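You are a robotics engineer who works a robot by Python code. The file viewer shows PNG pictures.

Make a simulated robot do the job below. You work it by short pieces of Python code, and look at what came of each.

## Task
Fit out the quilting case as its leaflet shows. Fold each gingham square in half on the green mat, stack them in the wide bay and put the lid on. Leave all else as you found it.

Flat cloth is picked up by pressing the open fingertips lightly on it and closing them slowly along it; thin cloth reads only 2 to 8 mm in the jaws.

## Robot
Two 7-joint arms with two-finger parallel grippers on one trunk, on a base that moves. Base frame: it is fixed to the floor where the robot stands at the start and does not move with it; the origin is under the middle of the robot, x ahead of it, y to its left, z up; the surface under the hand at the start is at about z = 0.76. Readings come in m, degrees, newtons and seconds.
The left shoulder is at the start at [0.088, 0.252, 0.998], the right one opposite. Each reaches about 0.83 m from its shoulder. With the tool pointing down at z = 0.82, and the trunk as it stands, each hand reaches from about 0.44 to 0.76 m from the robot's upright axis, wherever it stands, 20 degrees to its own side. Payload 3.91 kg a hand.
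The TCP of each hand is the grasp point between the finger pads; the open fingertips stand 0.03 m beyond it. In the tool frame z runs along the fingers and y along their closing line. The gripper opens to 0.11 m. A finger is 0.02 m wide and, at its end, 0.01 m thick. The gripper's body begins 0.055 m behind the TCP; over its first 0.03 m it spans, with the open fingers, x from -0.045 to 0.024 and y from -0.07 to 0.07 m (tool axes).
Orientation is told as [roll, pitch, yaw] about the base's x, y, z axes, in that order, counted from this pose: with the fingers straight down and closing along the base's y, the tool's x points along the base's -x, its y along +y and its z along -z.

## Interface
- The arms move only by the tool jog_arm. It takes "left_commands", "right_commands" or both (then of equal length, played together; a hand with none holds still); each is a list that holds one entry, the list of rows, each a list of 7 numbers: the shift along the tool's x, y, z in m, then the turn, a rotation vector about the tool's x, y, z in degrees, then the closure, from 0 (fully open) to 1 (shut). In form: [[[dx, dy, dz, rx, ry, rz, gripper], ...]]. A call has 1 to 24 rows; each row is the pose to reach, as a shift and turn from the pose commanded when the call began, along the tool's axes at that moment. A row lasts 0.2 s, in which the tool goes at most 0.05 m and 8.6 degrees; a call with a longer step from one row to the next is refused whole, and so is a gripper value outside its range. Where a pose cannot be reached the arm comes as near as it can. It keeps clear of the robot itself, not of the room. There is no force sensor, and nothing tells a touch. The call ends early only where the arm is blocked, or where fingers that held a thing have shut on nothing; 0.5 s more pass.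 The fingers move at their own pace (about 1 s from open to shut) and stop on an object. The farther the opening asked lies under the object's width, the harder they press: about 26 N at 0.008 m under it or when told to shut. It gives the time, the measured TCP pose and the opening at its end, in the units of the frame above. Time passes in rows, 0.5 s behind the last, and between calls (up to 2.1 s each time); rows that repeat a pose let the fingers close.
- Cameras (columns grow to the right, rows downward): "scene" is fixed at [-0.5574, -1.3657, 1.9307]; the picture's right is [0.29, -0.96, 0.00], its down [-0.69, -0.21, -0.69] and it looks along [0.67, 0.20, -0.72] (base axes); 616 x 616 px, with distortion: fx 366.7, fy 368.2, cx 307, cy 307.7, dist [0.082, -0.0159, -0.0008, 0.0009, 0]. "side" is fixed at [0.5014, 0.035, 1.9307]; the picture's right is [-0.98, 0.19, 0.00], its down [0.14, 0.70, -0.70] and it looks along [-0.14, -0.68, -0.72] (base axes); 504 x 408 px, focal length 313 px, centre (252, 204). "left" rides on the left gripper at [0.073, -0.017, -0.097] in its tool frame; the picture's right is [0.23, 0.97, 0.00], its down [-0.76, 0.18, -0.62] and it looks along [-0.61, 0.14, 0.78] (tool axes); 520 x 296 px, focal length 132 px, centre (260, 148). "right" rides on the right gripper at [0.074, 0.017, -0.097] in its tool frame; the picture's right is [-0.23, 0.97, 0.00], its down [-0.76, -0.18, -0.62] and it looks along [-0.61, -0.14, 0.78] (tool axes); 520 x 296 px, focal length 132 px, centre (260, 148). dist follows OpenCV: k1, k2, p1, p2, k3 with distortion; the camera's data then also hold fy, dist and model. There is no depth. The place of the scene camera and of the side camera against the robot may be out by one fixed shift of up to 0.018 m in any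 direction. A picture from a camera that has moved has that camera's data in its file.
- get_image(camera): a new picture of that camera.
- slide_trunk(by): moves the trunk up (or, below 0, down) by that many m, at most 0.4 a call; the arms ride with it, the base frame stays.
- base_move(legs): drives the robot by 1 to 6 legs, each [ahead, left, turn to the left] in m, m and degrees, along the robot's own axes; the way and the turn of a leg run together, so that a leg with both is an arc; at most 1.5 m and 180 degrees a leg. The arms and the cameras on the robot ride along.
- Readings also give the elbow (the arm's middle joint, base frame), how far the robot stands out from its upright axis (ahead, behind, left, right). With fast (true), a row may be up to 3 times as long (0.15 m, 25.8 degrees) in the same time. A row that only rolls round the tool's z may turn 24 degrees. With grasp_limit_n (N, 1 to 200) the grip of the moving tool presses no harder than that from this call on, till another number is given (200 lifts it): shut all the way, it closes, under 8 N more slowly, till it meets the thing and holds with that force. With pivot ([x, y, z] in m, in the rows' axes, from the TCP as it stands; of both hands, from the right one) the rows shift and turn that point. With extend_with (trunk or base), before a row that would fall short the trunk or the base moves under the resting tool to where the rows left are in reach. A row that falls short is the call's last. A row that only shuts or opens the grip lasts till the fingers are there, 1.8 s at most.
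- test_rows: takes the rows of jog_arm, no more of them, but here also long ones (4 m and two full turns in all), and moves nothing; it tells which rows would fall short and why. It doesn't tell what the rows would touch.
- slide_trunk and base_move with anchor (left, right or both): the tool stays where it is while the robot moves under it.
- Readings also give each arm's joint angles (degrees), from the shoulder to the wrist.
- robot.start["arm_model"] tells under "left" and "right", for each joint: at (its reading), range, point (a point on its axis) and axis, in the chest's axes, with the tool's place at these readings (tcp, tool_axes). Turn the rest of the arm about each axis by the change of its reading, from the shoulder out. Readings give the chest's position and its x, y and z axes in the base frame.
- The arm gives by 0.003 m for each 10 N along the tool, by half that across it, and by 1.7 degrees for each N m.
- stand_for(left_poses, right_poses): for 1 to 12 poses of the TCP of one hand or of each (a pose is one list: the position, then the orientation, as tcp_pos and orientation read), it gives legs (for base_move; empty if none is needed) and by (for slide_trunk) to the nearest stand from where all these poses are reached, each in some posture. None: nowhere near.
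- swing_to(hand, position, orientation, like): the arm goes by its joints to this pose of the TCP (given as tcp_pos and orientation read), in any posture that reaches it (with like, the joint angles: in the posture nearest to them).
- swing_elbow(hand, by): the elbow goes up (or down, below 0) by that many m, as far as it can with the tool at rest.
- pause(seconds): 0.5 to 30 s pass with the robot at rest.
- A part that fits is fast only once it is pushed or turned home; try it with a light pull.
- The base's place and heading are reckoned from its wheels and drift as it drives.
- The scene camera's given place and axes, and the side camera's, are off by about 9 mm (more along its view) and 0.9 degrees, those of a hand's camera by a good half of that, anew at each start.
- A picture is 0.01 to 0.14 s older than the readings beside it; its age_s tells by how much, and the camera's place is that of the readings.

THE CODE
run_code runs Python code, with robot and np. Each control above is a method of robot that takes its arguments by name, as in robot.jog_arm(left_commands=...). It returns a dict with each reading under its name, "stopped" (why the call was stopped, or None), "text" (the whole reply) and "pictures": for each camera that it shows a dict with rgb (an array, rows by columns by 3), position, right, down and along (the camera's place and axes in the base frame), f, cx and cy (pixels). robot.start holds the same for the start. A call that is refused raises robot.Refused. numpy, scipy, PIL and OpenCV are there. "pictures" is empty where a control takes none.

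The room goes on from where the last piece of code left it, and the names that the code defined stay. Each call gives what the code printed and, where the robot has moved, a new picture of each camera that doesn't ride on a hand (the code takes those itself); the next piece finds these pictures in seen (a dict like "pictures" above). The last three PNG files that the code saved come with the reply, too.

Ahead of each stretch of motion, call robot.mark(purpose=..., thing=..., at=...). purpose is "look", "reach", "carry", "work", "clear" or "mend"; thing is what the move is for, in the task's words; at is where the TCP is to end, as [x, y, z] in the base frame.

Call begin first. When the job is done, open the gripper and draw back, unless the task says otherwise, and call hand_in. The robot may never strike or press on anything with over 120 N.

Request:
begin()

```text
The code runs in /workdir/runs/start0.
clock: 0.0
left_tcp_pos: [0.3617, -0.0584, 0.9721]
left_orientation: [0.2, -0.5, 0.2]
left_width: 0.11
left_joint angles: [142.5, 2.9, -76.3, 103.3, -70.6, 100.0, -75.8]
left_elbow: [0.4061, 0.24, 1.1001]
right_tcp_pos: [0.3653, -0.4707, 0.9473]
right_orientation: [-0.1, -0.1, 0.4]
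right_width: 0.11
right_joint angles: [56.2, 115.0, -11.3, 118.5, 115.5, -87.9, 20.7]
right_elbow: [0.0691, -0.5558, 1.1349]
trunk travel left (down, up): [-0.257, 0.258]
robot x, y, heading: [0.0002, 0.0004, 0.1]
stands out: [0.48, 0.32, 0.32, 0.63]
chest position: [0.072, 0.0001, 1.0095]
chest axes: [[0.8105, 0.0, -0.5857], [0.0, 1.0, 0.0], [0.5857, 0.0, 0.8105]]
at 0 s; pictures: scene, side
```

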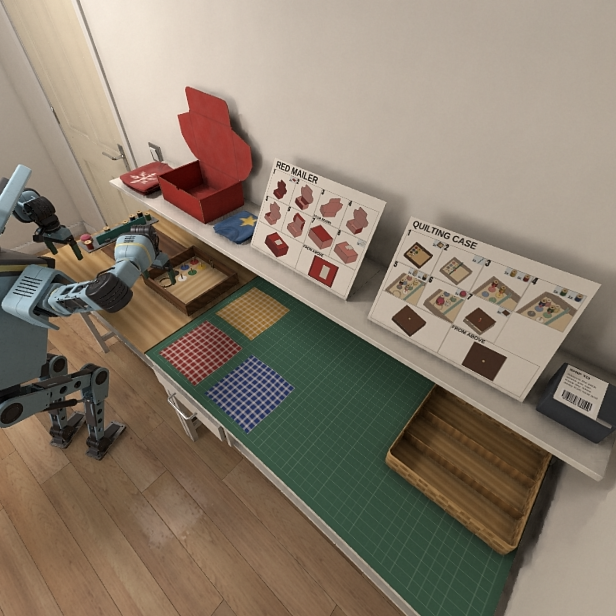

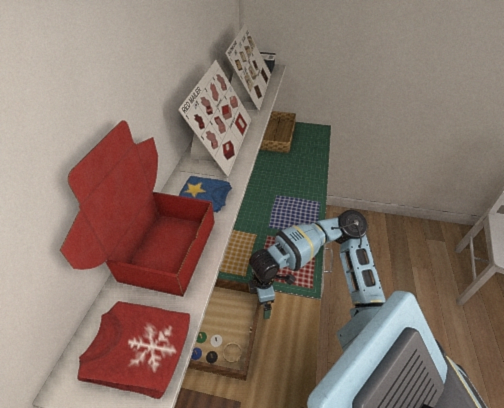

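```python
from PIL import Image
import cv2, json
print(robot.start.keys())
for k,v in robot.start.items():
    if k not in('pictures','text'): print(k,v)
def pic(c):
    r=robot.get_image(camera=c)
    return r['pictures'][c]
P={c:pic(c) for c in ['scene','side','left','right']}
for c,p in P.items():
    print(c,{k:v for k,v in p.items() if k!='rgb'})
def crop(p,box,s,name):
    im=Image.fromarray(p['rgb'] if isinstance(p,dict) else p).crop(box)
    im=im.resize((int(im.width*s),int(im.height*s)),Image.LANCZOS); im.save(name)
crop(P['scene'],(360,205,610,410),5,'leaf.png')
crop(P['left'],(0,0,520,296),2.5,'l.png')
crop(P['right'],(0,0,520,296),2.5,'r.png')
```

```text
dict_keys(['stopped', 'text', 'clock', 'left_tcp_pos', 'left_orientation', 'left_width', 'left_joint angles', 'left_elbow', 'right_tcp_pos', 'right_orientation', 'right_width', 'right_joint angles', 'right_elbow', 'trunk travel left (down, up)', 'robot x, y, heading', 'stands out', 'chest position', 'chest axes', 'pictures', 'arm_model'])
stopped None
clock 0.0
left_tcp_pos [0.3617, -0.0584, 0.9721]
left_orientation [0.2, -0.5, 0.2]
left_width 0.11
left_joint angles [142.5, 2.9, -76.3, 103.3, -70.6, 100.0, -75.8]
left_elbow [0.4061, 0.24, 1.1001]
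right_tcp_pos [0.3653, -0.4707, 0.9473]
right_orientation [-0.1, -0.1, 0.4]
right_width 0.11
right_joint angles [56.2, 115.0, -11.3, 118.5, 115.5, -87.9, 20.7]
right_elbow [0.0691, -0.5558, 1.1349]
trunk travel left (down, up) [-0.257, 0.258]
robot x, y, heading [0.0002, 0.0004, 0.1]
stands out [0.48, 0.32, 0.32, 0.63]
chest position [0.072, 0.0001, 1.0095]
chest axes [[0.8105, 0.0, -0.5857], [0.0, 1.0, 0.0], [0.5857, 0.0, 0.8105]]
arm_model {'left': {'at': [142.48, 2.92, -76.31, 103.3, -70.63, 100.01, -75.81], 'range': [[-66.0, 170.0], [-23.0, 147.0], [-147.0, 147.0], [2.0, 144.0], [-164.0, 164.0], [-115.0, 115.0], [-172.0, 172.0]], 'point': [[0.02, 0.182, 0.0], [0.02, 0.252, 0.0], [0.0807, 0.2571, 0.0791], [0.2177, 0.2399, 0.2691], [0.2055, 0.1407, 0.2932], [0.1443, -0.059, 0.2924], [0.1769, -0.0588, 0.2481]], 'axis': [[0.0, -1.0, 0.0], [-0.7932, 0.0, 0.609], [-0.6082, -0.051, -0.7921], [0.778, -0.2364, -0.5821], [0.2932, 0.956, 0.0037], [0.7823, -0.2421, 0.574], [-0.5922, -0.0033, 0.8058]], 'slides': [False, False, False, False, False, False, False], 'tcp': [0.2568, -0.0584, 0.1393], 'tool_axes': [[-0.8058, -0.003, -0.5922], [-0.0044, 1.0, 0.0009], [0.5922, 0.0033, -0.8058]]}, 'right': {'at': [56.24, 115.02, -11.25, 118.5, 115.53, -87.95, 20.69], 'range': [[-66.0, 170.0], [-23.0, 147.0], [-147.0, 147.0], [2.0, 144.0], [-164.0, 164.0], [-115.0, 115.0], [-172.0, 172.0]], 'point': [[0.02, -0.182, 0.0], [0.02, -0.252, 0.0], [-0.0151, -0.3425, 0.0235], [-0.0762, -0.556, 0.0997], [0.0007, -0.5458, 0.1671], [0.1628, -0.4706, 0.2753], [0.1951, -0.4707, 0.2308]], 'axis': [[0.0, -1.0, 0.0], [-0.5558, 0.0, -0.8313], [-0.3516, -0.9062, 0.235], [-0.6304, 0.4148, 0.6562], [0.776, 0.3598, 0.518], [0.2908, -0.9329, 0.2123], [0.5871, -0.0012, -0.8095]], 'slides': [False, False, False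, False, False, False, False], 'tcp': [0.2743, -0.4708, 0.1215], 'tool_axes': [[-0.8095, -0.0073, -0.5871], [-0.0052, 1.0, -0.0052], [0.5871, -0.0012, -0.8095]]}}
scene {'position': array([-0.5574, -1.3657,  1.9307]), 'right': array([ 0.2867, -0.958 ,  0.    ]), 'down': array([-0.6891, -0.2062, -0.6947]), 'along': array([ 0.6655,  0.1992, -0.7193]), 'f': 366.7, 'cx': 307.0, 'cy': 307.7, 'fy': 368.2, 'dist': array([ 0.082 , -0.0159, -0.0008,  0.0009,  0.    ]), 'model': 'radial', 'age_s': 0.094}
side {'position': array([0.5014, 0.035 , 1.9307]), 'right': array([-0.9808,  0.1948,  0.    ]), 'down': array([ 0.1398,  0.7038, -0.6965]), 'along': array([-0.1357, -0.6831, -0.7176]), 'f': 313.2, 'cx': 252.0, 'cy': 204.0, 'age_s': 0.066}
left {'position': array([ 0.2885, -0.0747,  1.0685]), 'right': array([-2.288e-01,  9.734e-01,  2.000e-04]), 'down': array([0.7566, 0.1777, 0.6293]), 'along': array([ 0.6125,  0.1441, -0.7772]), 'f': 131.6, 'cx': 260.0, 'cy': 148.0, 'age_s': 0.042}
right {'position': array([ 0.2917, -0.4545,  1.0439]), 'right': array([ 0.2216,  0.9752, -0.0021]), 'down': array([ 0.7618, -0.1718,  0.6246]), 'along': array([ 0.6087, -0.14  , -0.781 ]), 'f': 131.6, 'cx': 260.0, 'cy': 148.0, 'age_s': 0.033}
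at 0 s; pictures: leaf.png, l.png, r.png
```

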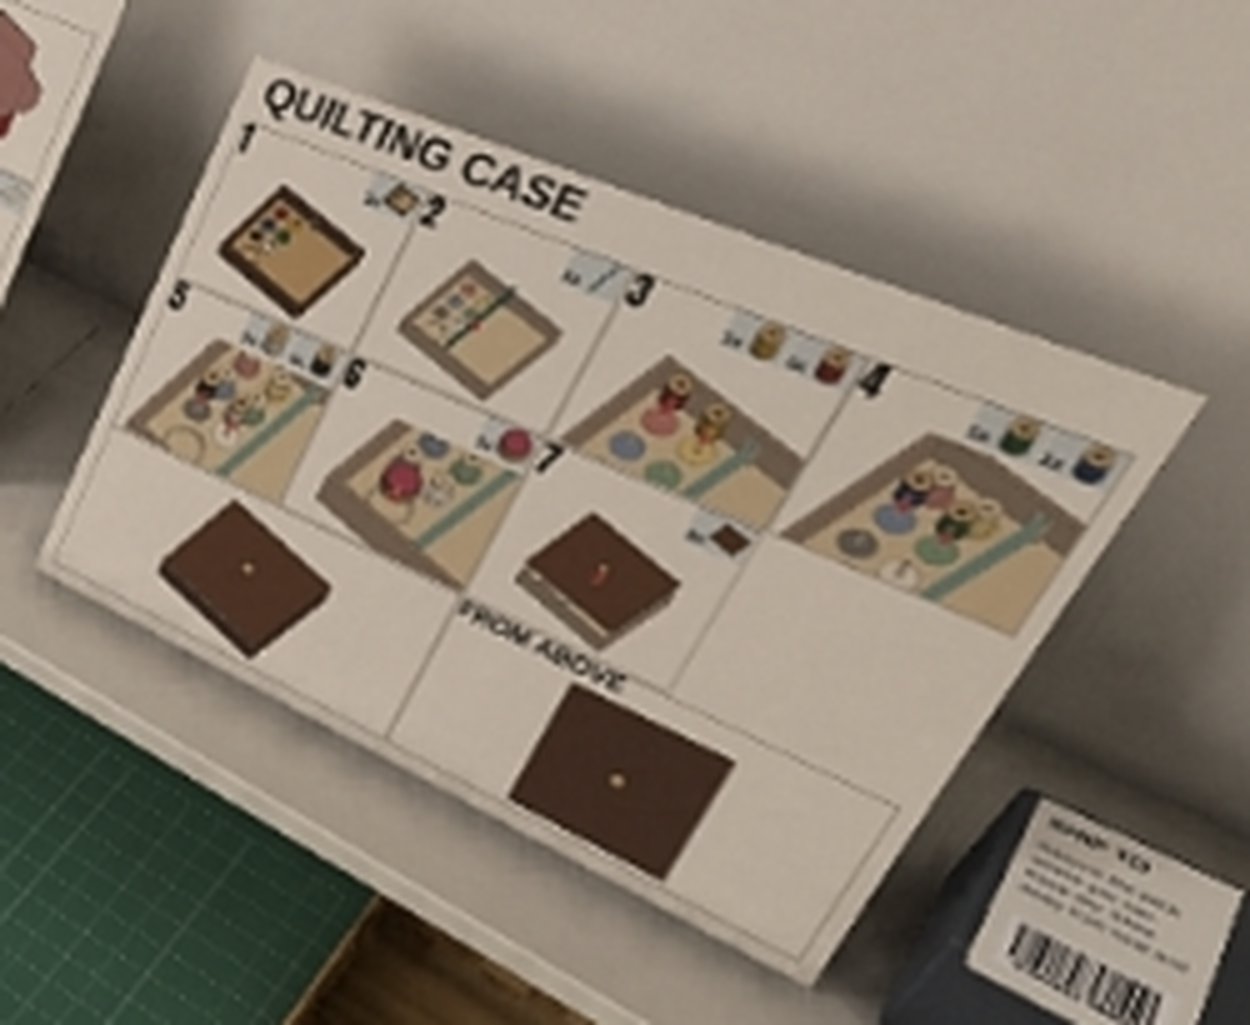

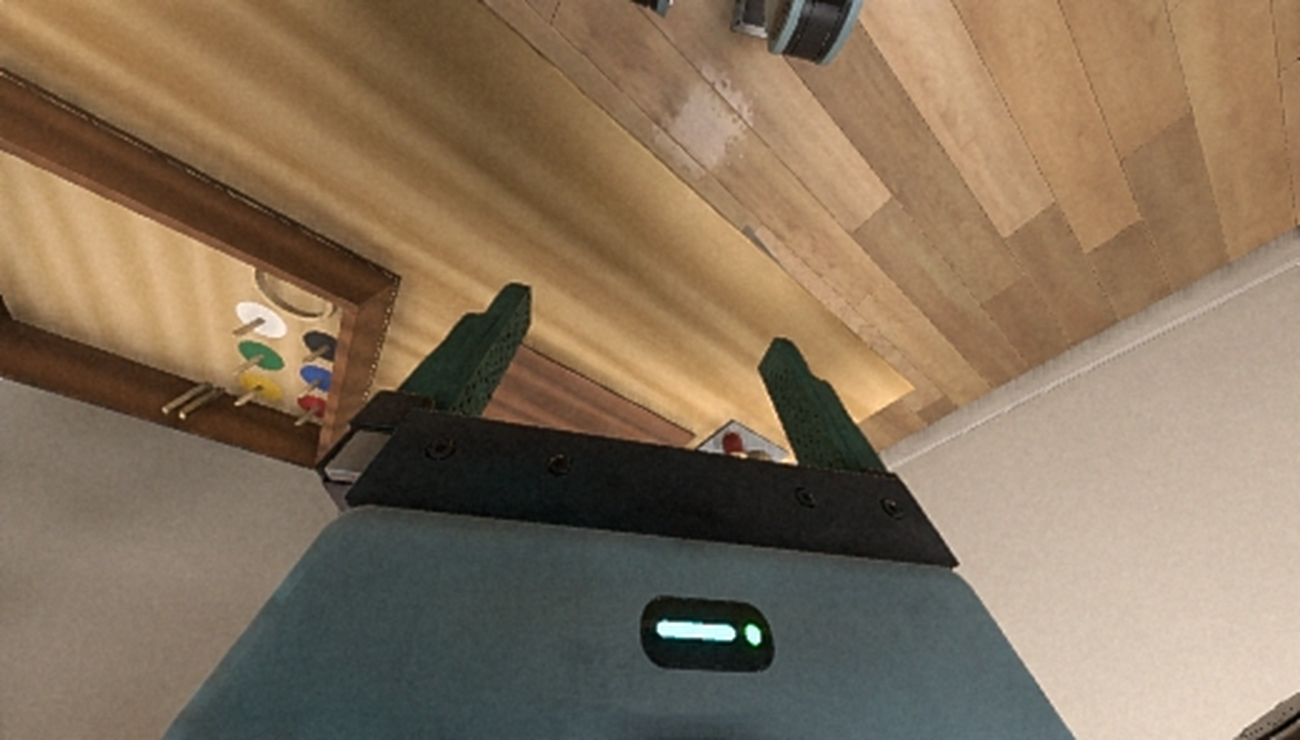

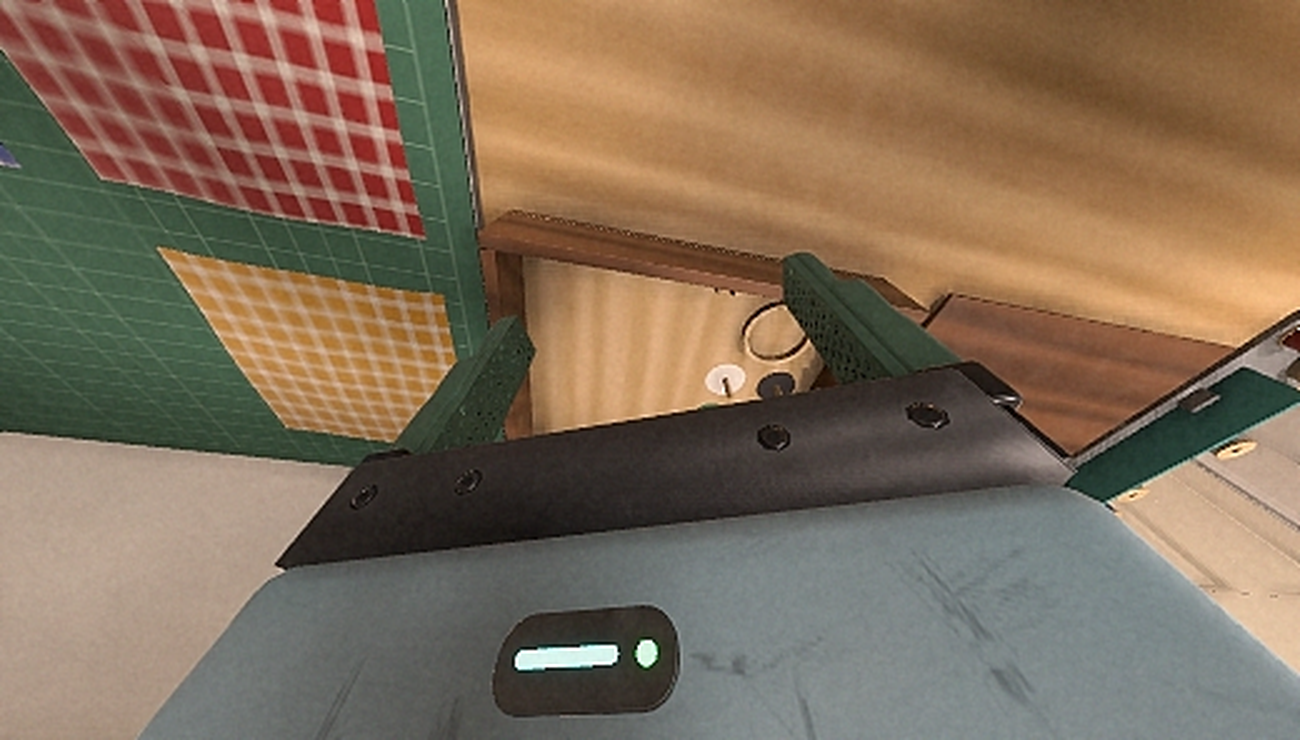

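```python
crop(P['scene'],(60,160,310,340),5.5,'a.png')
crop(P['side'],(160,170,360,408),5,'b.png')
crop(P['scene'],(130,270,330,450),6,'c.png')
```

```text
at 0 s; pictures: a.png, b.png, c.png
```

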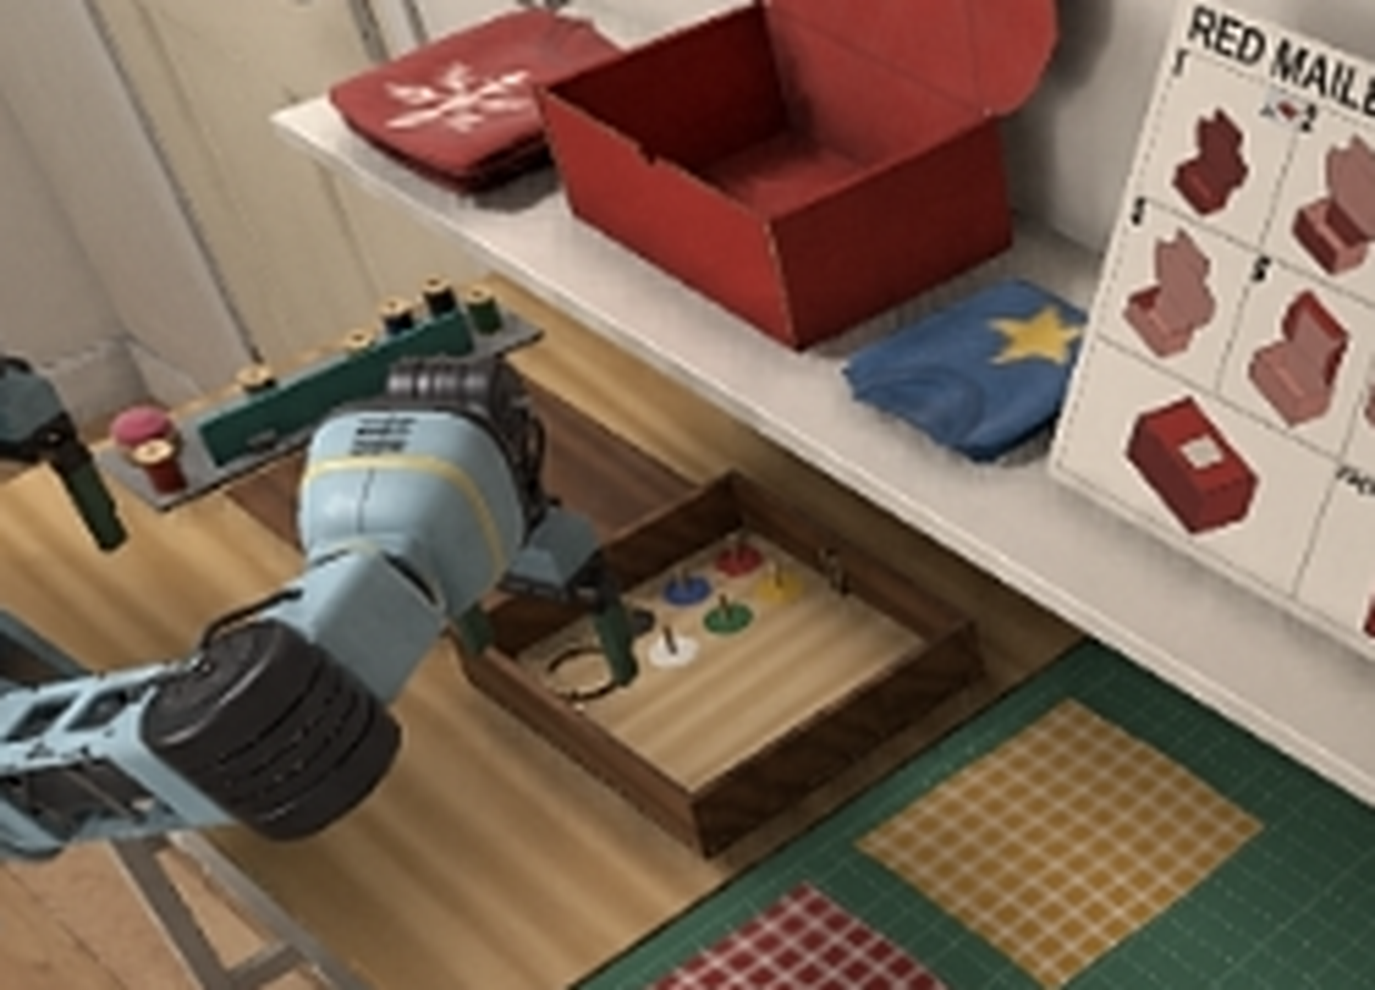

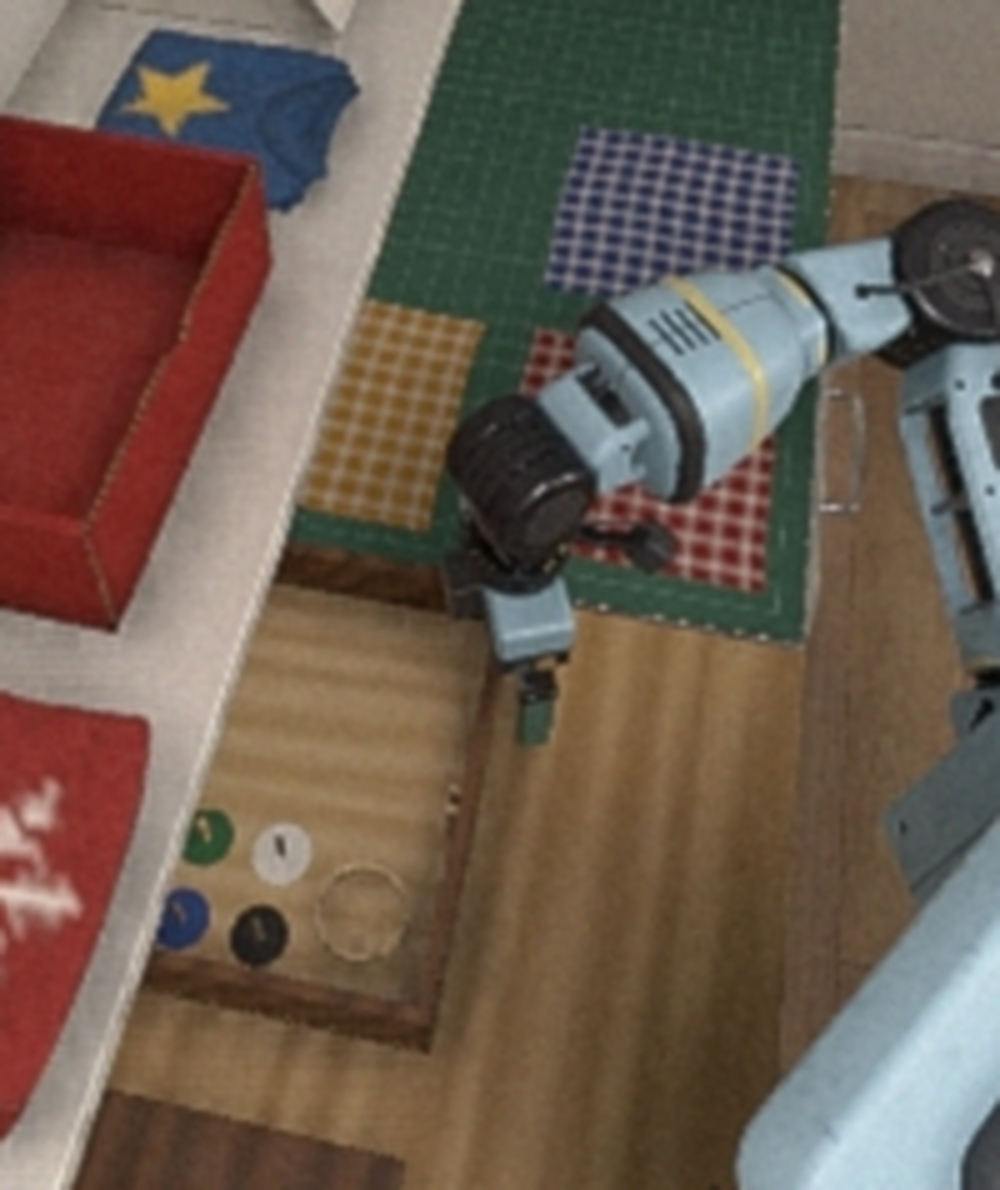

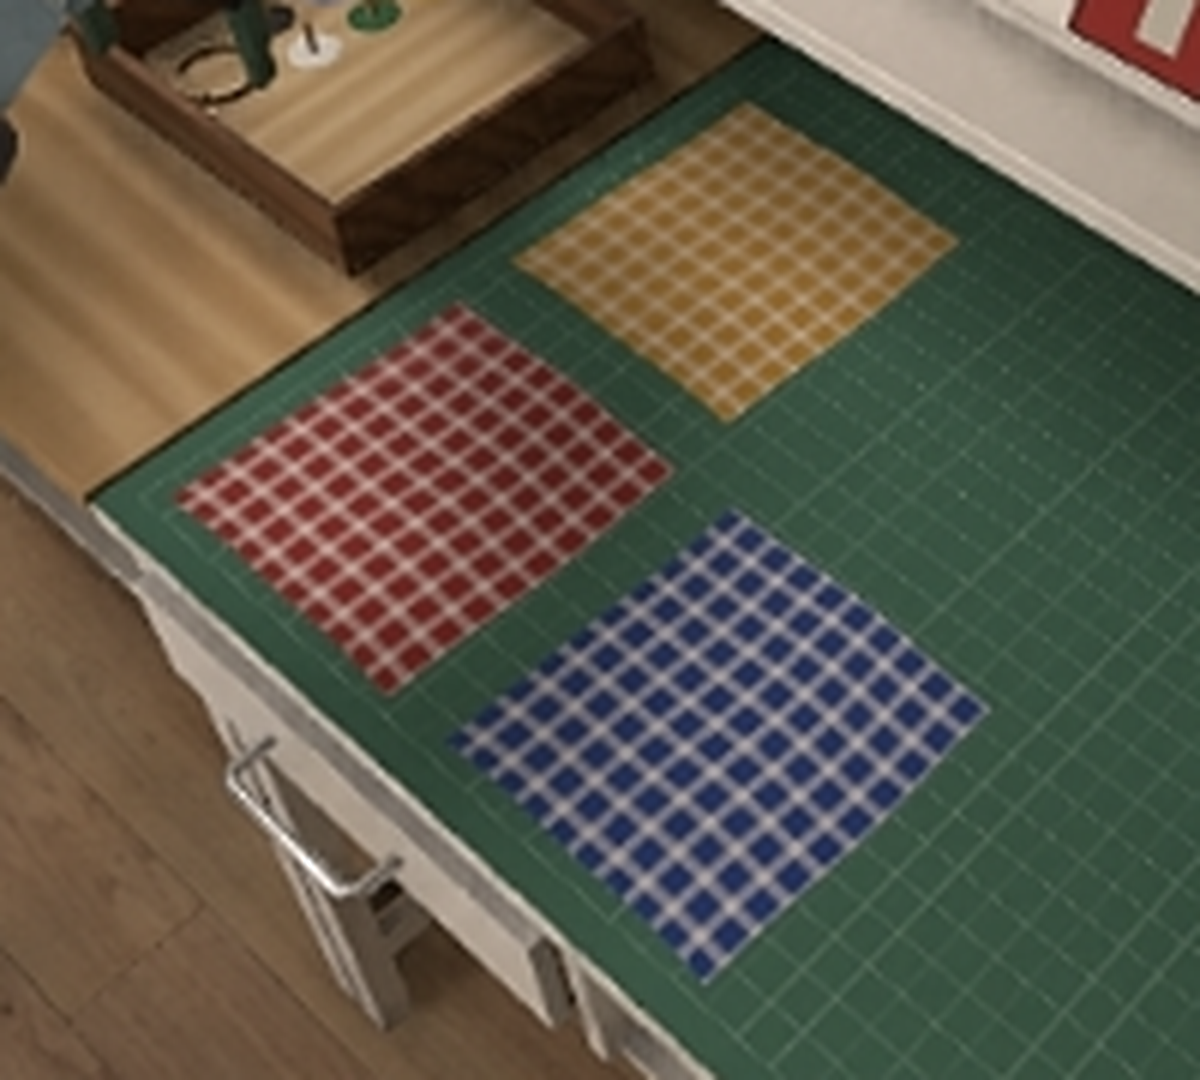

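```python
from scipy.spatial.transform import Rotation as Rot
from PIL import ImageDraw
def camR(p):
    R=np.array([p['right'],p['down'],p['along']],float)
    U,_,Vt=np.linalg.svd(R); return U@Vt
def proj(p,X):
    X=np.asarray(X,float); sh=X.shape[:-1]; X=X.reshape(-1,3)
    c=(X-p['position'])@camR(p).T
    x=c[:,0]/c[:,2]; y=c[:,1]/c[:,2]
    if p.get('dist') is not None:
        k1,k2,p1,p2,k3=p['dist']; r2=x*x+y*y
        rad=1+k1*r2+k2*r2**2+k3*r2**3
        x,y=x*rad+2*p1*x*y+p2*(r2+2*x*x), y*rad+p1*(r2+2*y*y)+2*p2*x*y
    u=p['f']*x+p['cx']; v=p.get('fy',p['f'])*y+p['cy']
    u[c[:,2]<=0]=-1e4
    return np.stack([u,v],-1).reshape(sh+(2,))
def ray(p,uv):
    u,v=uv
    K=np.array([[p['f'],0,p['cx']],[0,p.get('fy',p['f']),p['cy']],[0,0,1]])
    if p.get('dist') is not None:
        x,y=cv2.undistortPoints(np.array([[[u,v]]],float),K,np.array(p['dist'],float))[0,0]
    else: x,y=(u-K[0,2])/K[0,0],(v-K[1,2])/K[1,1]
    d=np.array([x,y,1])@camR(p); return d/np.linalg.norm(d)
def onz(p,uv,z):
    d=ray(p,uv); return p['position']+d*(z-p['position'][2])/d[2]
def tri(obs):
    A=np.zeros((3,3));b=np.zeros(3)
    for p,uv in obs:
        d=ray(p,uv);M=np.eye(3)-np.outer(d,d);A+=M;b+=M@p['position']
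    X=np.linalg.solve(A,b)
    return X,[np.round(proj(p,X)-uv,1) for p,uv in obs]
def ortho(p,z,xr,yr,res,name=None,grid=0.05):
    # picture: up=+x, left=+y
    xs=np.arange(xr[1],xr[0],-res); ys=np.arange(yr[1],yr[0],-res)
    Y,X=np.meshgrid(ys,xs); W=np.stack([X,Y,np.full_like(X,z)],-1)
    uv=proj(p,W).astype(np.float32)-0.5
    im=cv2.remap(p['rgb'],uv[...,0],uv[...,1],cv2.INTER_CUBIC)
    I=Image.fromarray(im); 
    if grid:
        d=ImageDraw.Draw(I,'RGBA')
        for x in np.arange(np.ceil(xr[0]/grid)*grid,xr[1],grid):
            r=(xr[1]-x)/res; d.line([(0,r),(I.width,r)],fill=(0,255,255,60)); d.text((2,r),'%.2f'%x,fill=(0,255,255,255))
        for y in np.arange(np.ceil(yr[0]/grid)*grid,yr[1],grid):
            c=(yr[1]-y)/res; d.line([(c,0),(c,I.height)],fill=(0,255,255,60)); d.text((c+2,2),'%.2f'%y,fill=(0,255,255,255))
    if name: I.save(name)
    return I
ortho(P['scene'],0.76,(0.1,0.9),(-1.2,0.4),0.001,'a.png')
ortho(P['side'],0.76,(0.1,0.9),(-1.2,0.4),0.001,'b.png')
ortho(P['right'],0.76,(0.1,0.9),(-1.2,0.4),0.001,'c.png')
```

```text
at 0 s; pictures: a.png, b.png, c.png
```

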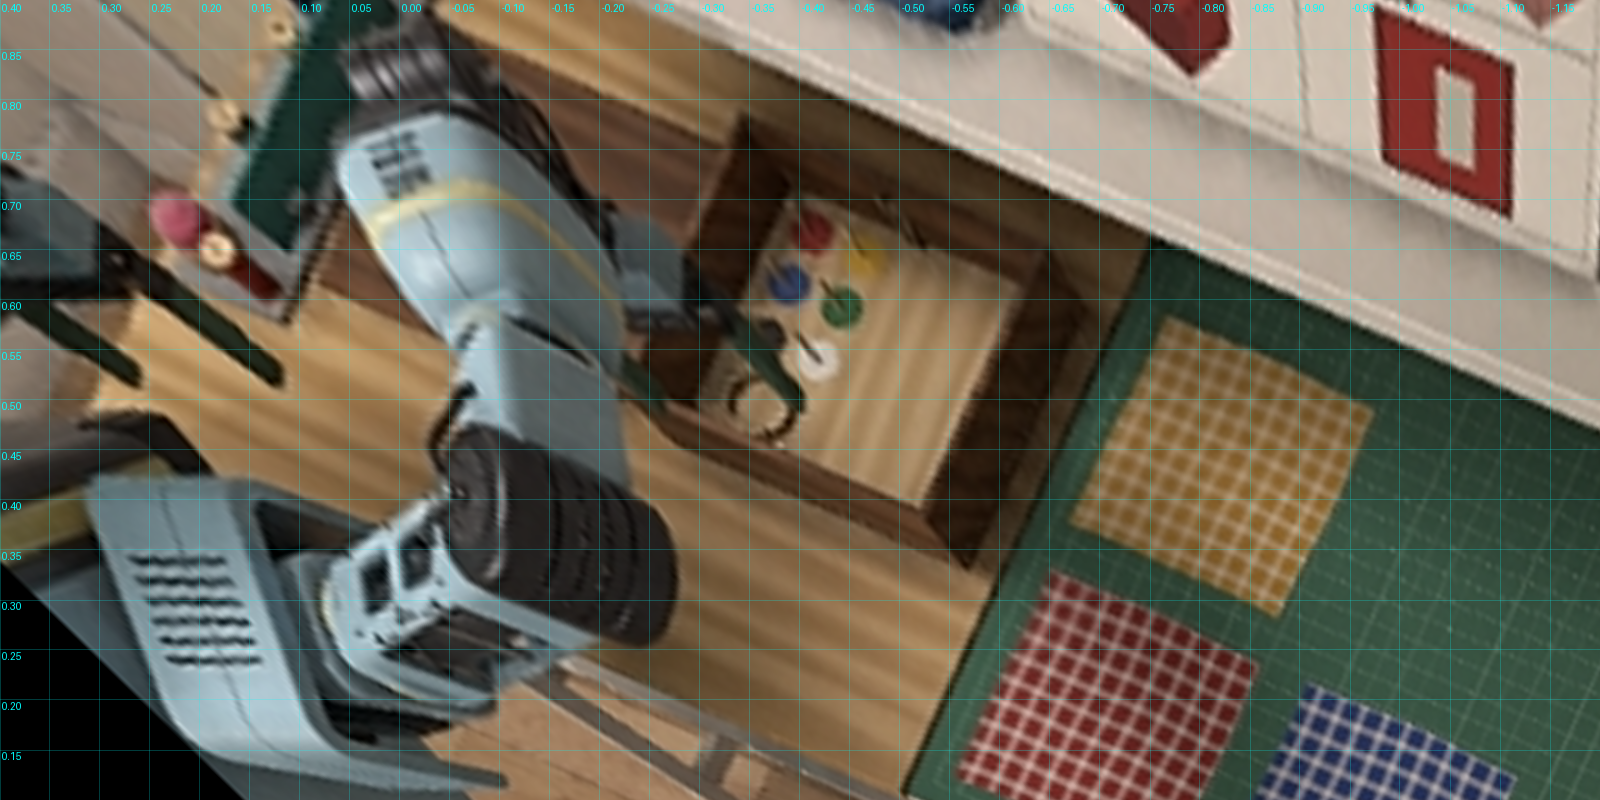

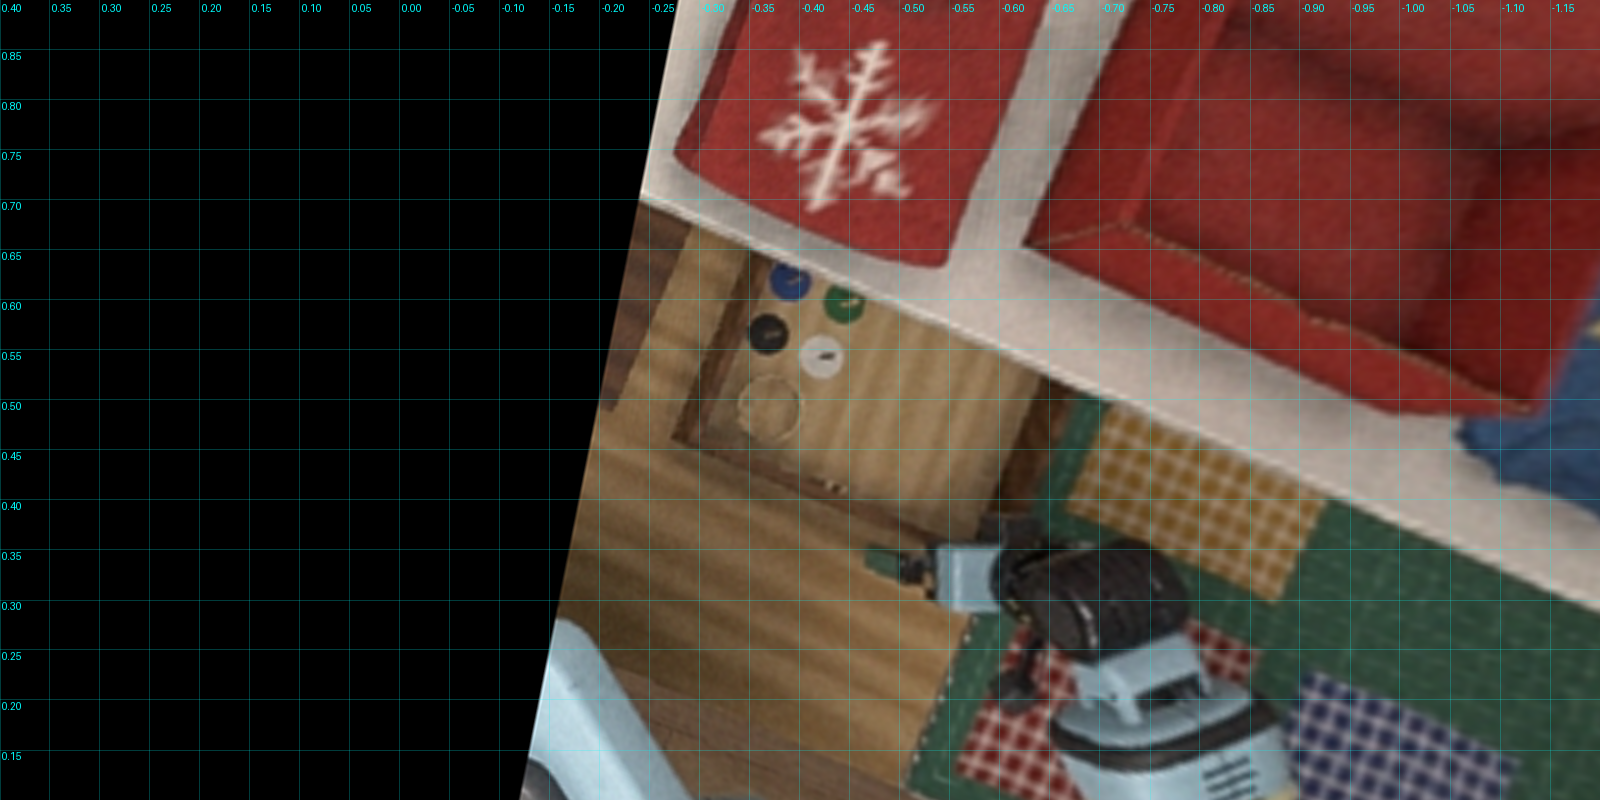

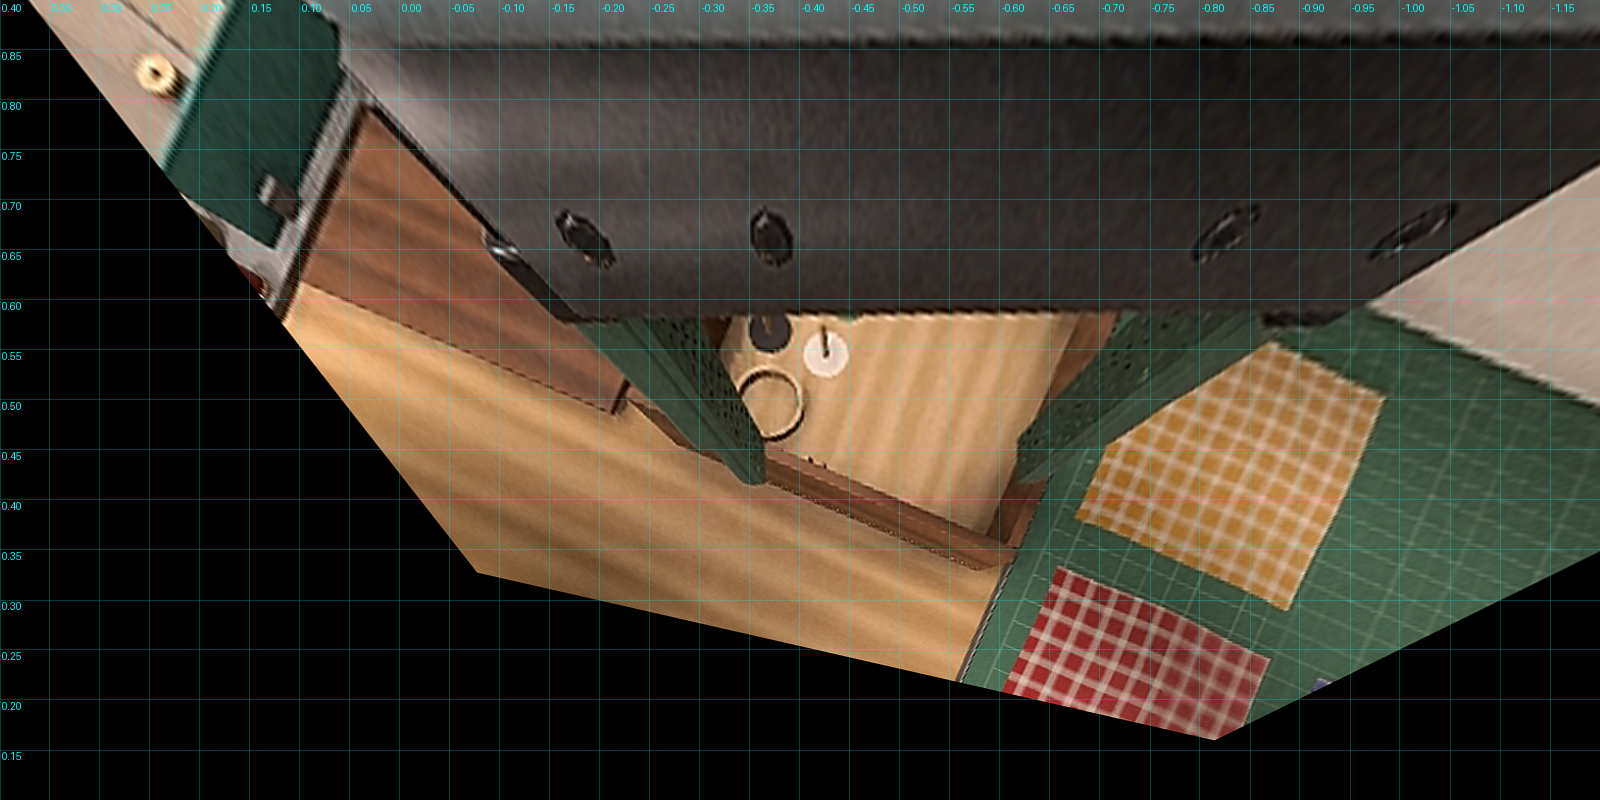

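```python
TH=np.radians(-23.5)
eu=np.array([np.cos(TH),np.sin(TH),0]); ev=np.array([-np.sin(TH),np.cos(TH),0]); ez=np.array([0,0,1.])
RT=np.stack([eu,ev,ez],1)
def T2B(t): return np.asarray(t,float)@RT.T
def B2T(b): return np.asarray(b,float)@RT
def orthoT(p,z,ur,vr,res,name=None,grid=0.05):
    us=np.arange(ur[1],ur[0],-res)-res/2; vs=np.arange(vr[1],vr[0],-res)-res/2
    V,U=np.meshgrid(vs,us); W=T2B(np.stack([U,V,np.full_like(U,z)],-1))
    uv=proj(p,W).astype(np.float32)-0.5
    im=cv2.remap(p['rgb'],uv[...,0],uv[...,1],cv2.INTER_CUBIC)
    I=Image.fromarray(im)
    if grid:
        d=ImageDraw.Draw(I,'RGBA')
        for x in np.arange(np.ceil(ur[0]/grid)*grid,ur[1],grid):
            r=(ur[1]-x)/res; d.line([(0,r),(I.width,r)],fill=(0,255,255,50)); d.text((2,r),'%.2f'%x,fill=(0,255,255,255))
        for y in np.arange(np.ceil(vr[0]/grid)*grid,vr[1],grid):
            c=(vr[1]-y)/res; d.line([(c,0),(c,I.height)],fill=(0,255,255,50)); d.text((c+2,2),'%.2f'%y,fill=(0,255,255,255))
    if name: I.save(name)
    return I
orthoT(P['scene'],0.76,(0.2,1.1),(-1.1,0.7),0.0011,'a.png')
orthoT(P['side'],0.76,(0.2,1.1),(-1.1,0.7),0.0011,'b.png')
orthoT(P['left'],0.76,(0.2,1.1),(-1.1,0.7),0.0011,'c.png')
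for c in P: print(c,B2T(P[c]['position']))
```

```text
scene [ 0.03340232 -1.47469167  1.9307    ]
side [0.4458577  0.23202989 1.9307    ]
left [0.29435839 0.04653472 1.0685    ]
right [ 0.44873788 -0.3004887   1.0439    ]
at 0 s; pictures: a.png, b.png, c.png
```

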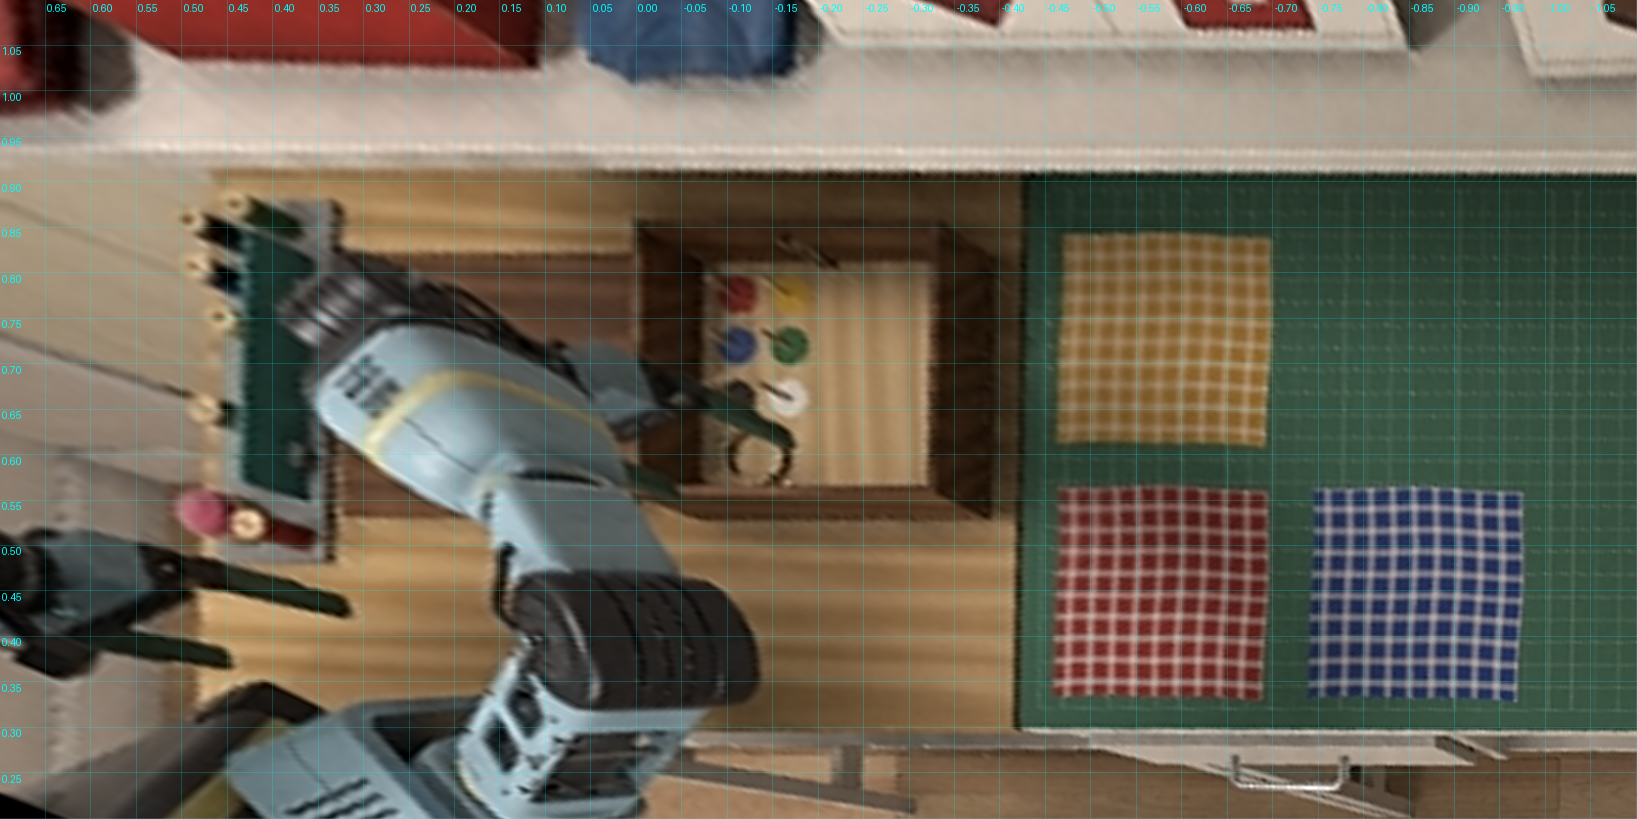

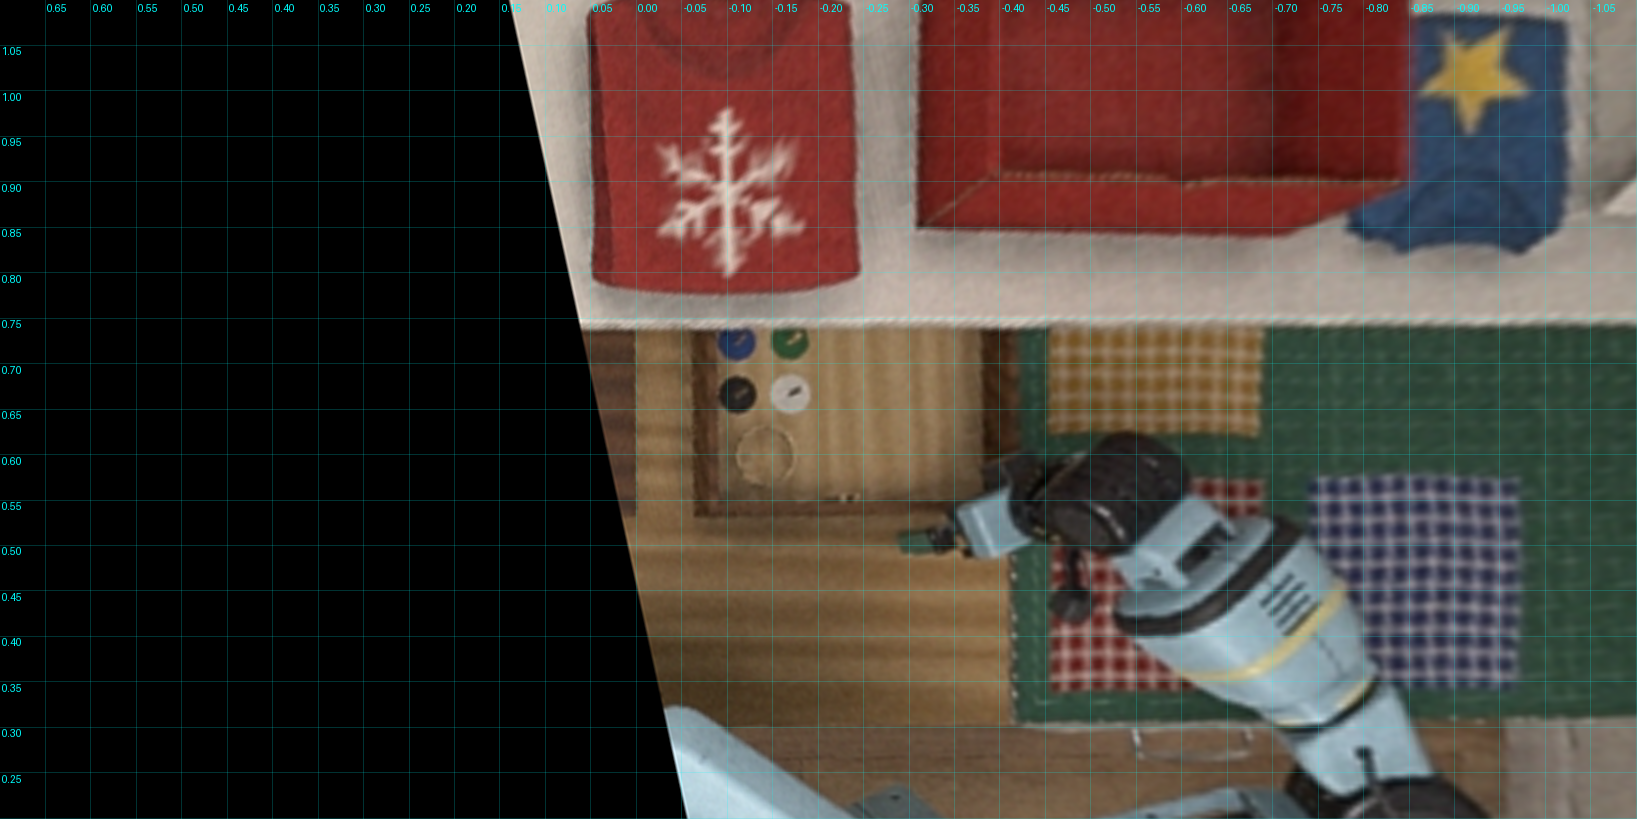

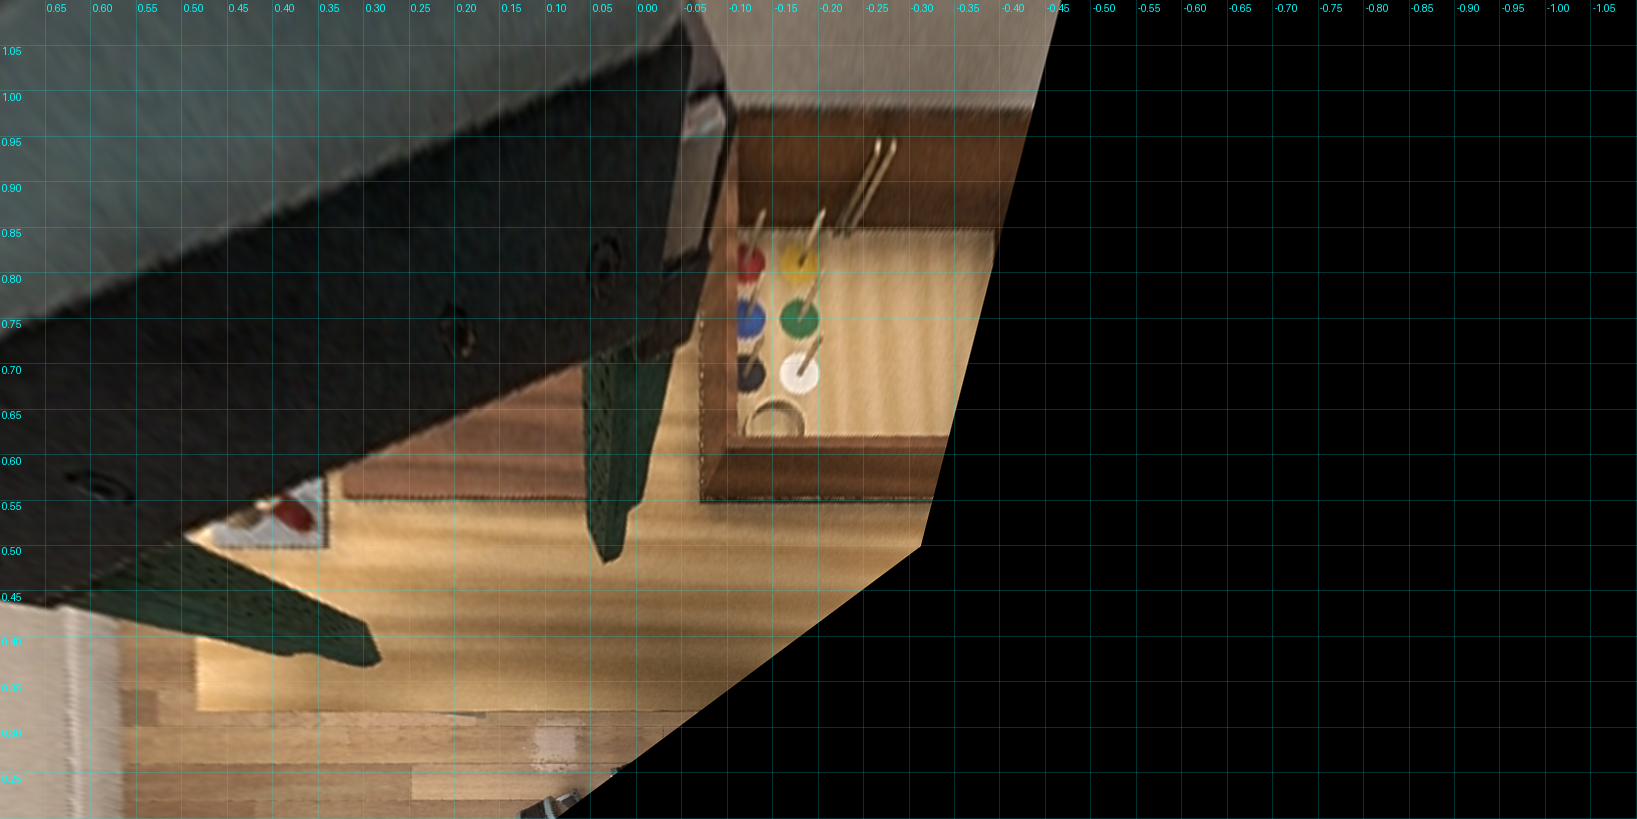

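```python
def avgpic(c,n=8):
    ps=[pic(c) for _ in range(n)]
    p=dict(ps[-1]); p['rgb']=np.clip(np.mean([q['rgb'].astype(float) for q in ps],0)+0.5,0,255).astype(np.uint8); return p
S0=avgpic('scene',12); D0=avgpic('side',12)
print(robot.get_image(camera='scene').keys())
src=np.float32([[255,57],[1208,397],[812,985],[38,565]])/5+np.float32([360,205])-0.5
dst=np.float32([[0,0],[1600,0],[1600,1130],[0,1130]])
H=cv2.getPerspectiveTransform(src,dst)
w=cv2.warpPerspective(S0['rgb'],H,(1600,1130),flags=cv2.INTER_LANCZOS4)
w=cv2.addWeighted(w,1.8,cv2.GaussianBlur(w,(0,0),7),-0.6,0)
Image.fromarray(w).save('a.png')
crop(S0,(70,200,170,265),14,'b.png')
print(B2T(onz(S0,(109.5,181.5),1.13)))
```

```text
dict_keys(['stopped', 'text', 'taken', 'pictures'])
[0.65030891 0.17044829 1.13      ]
at 0 s; pictures: a.png, b.png
```

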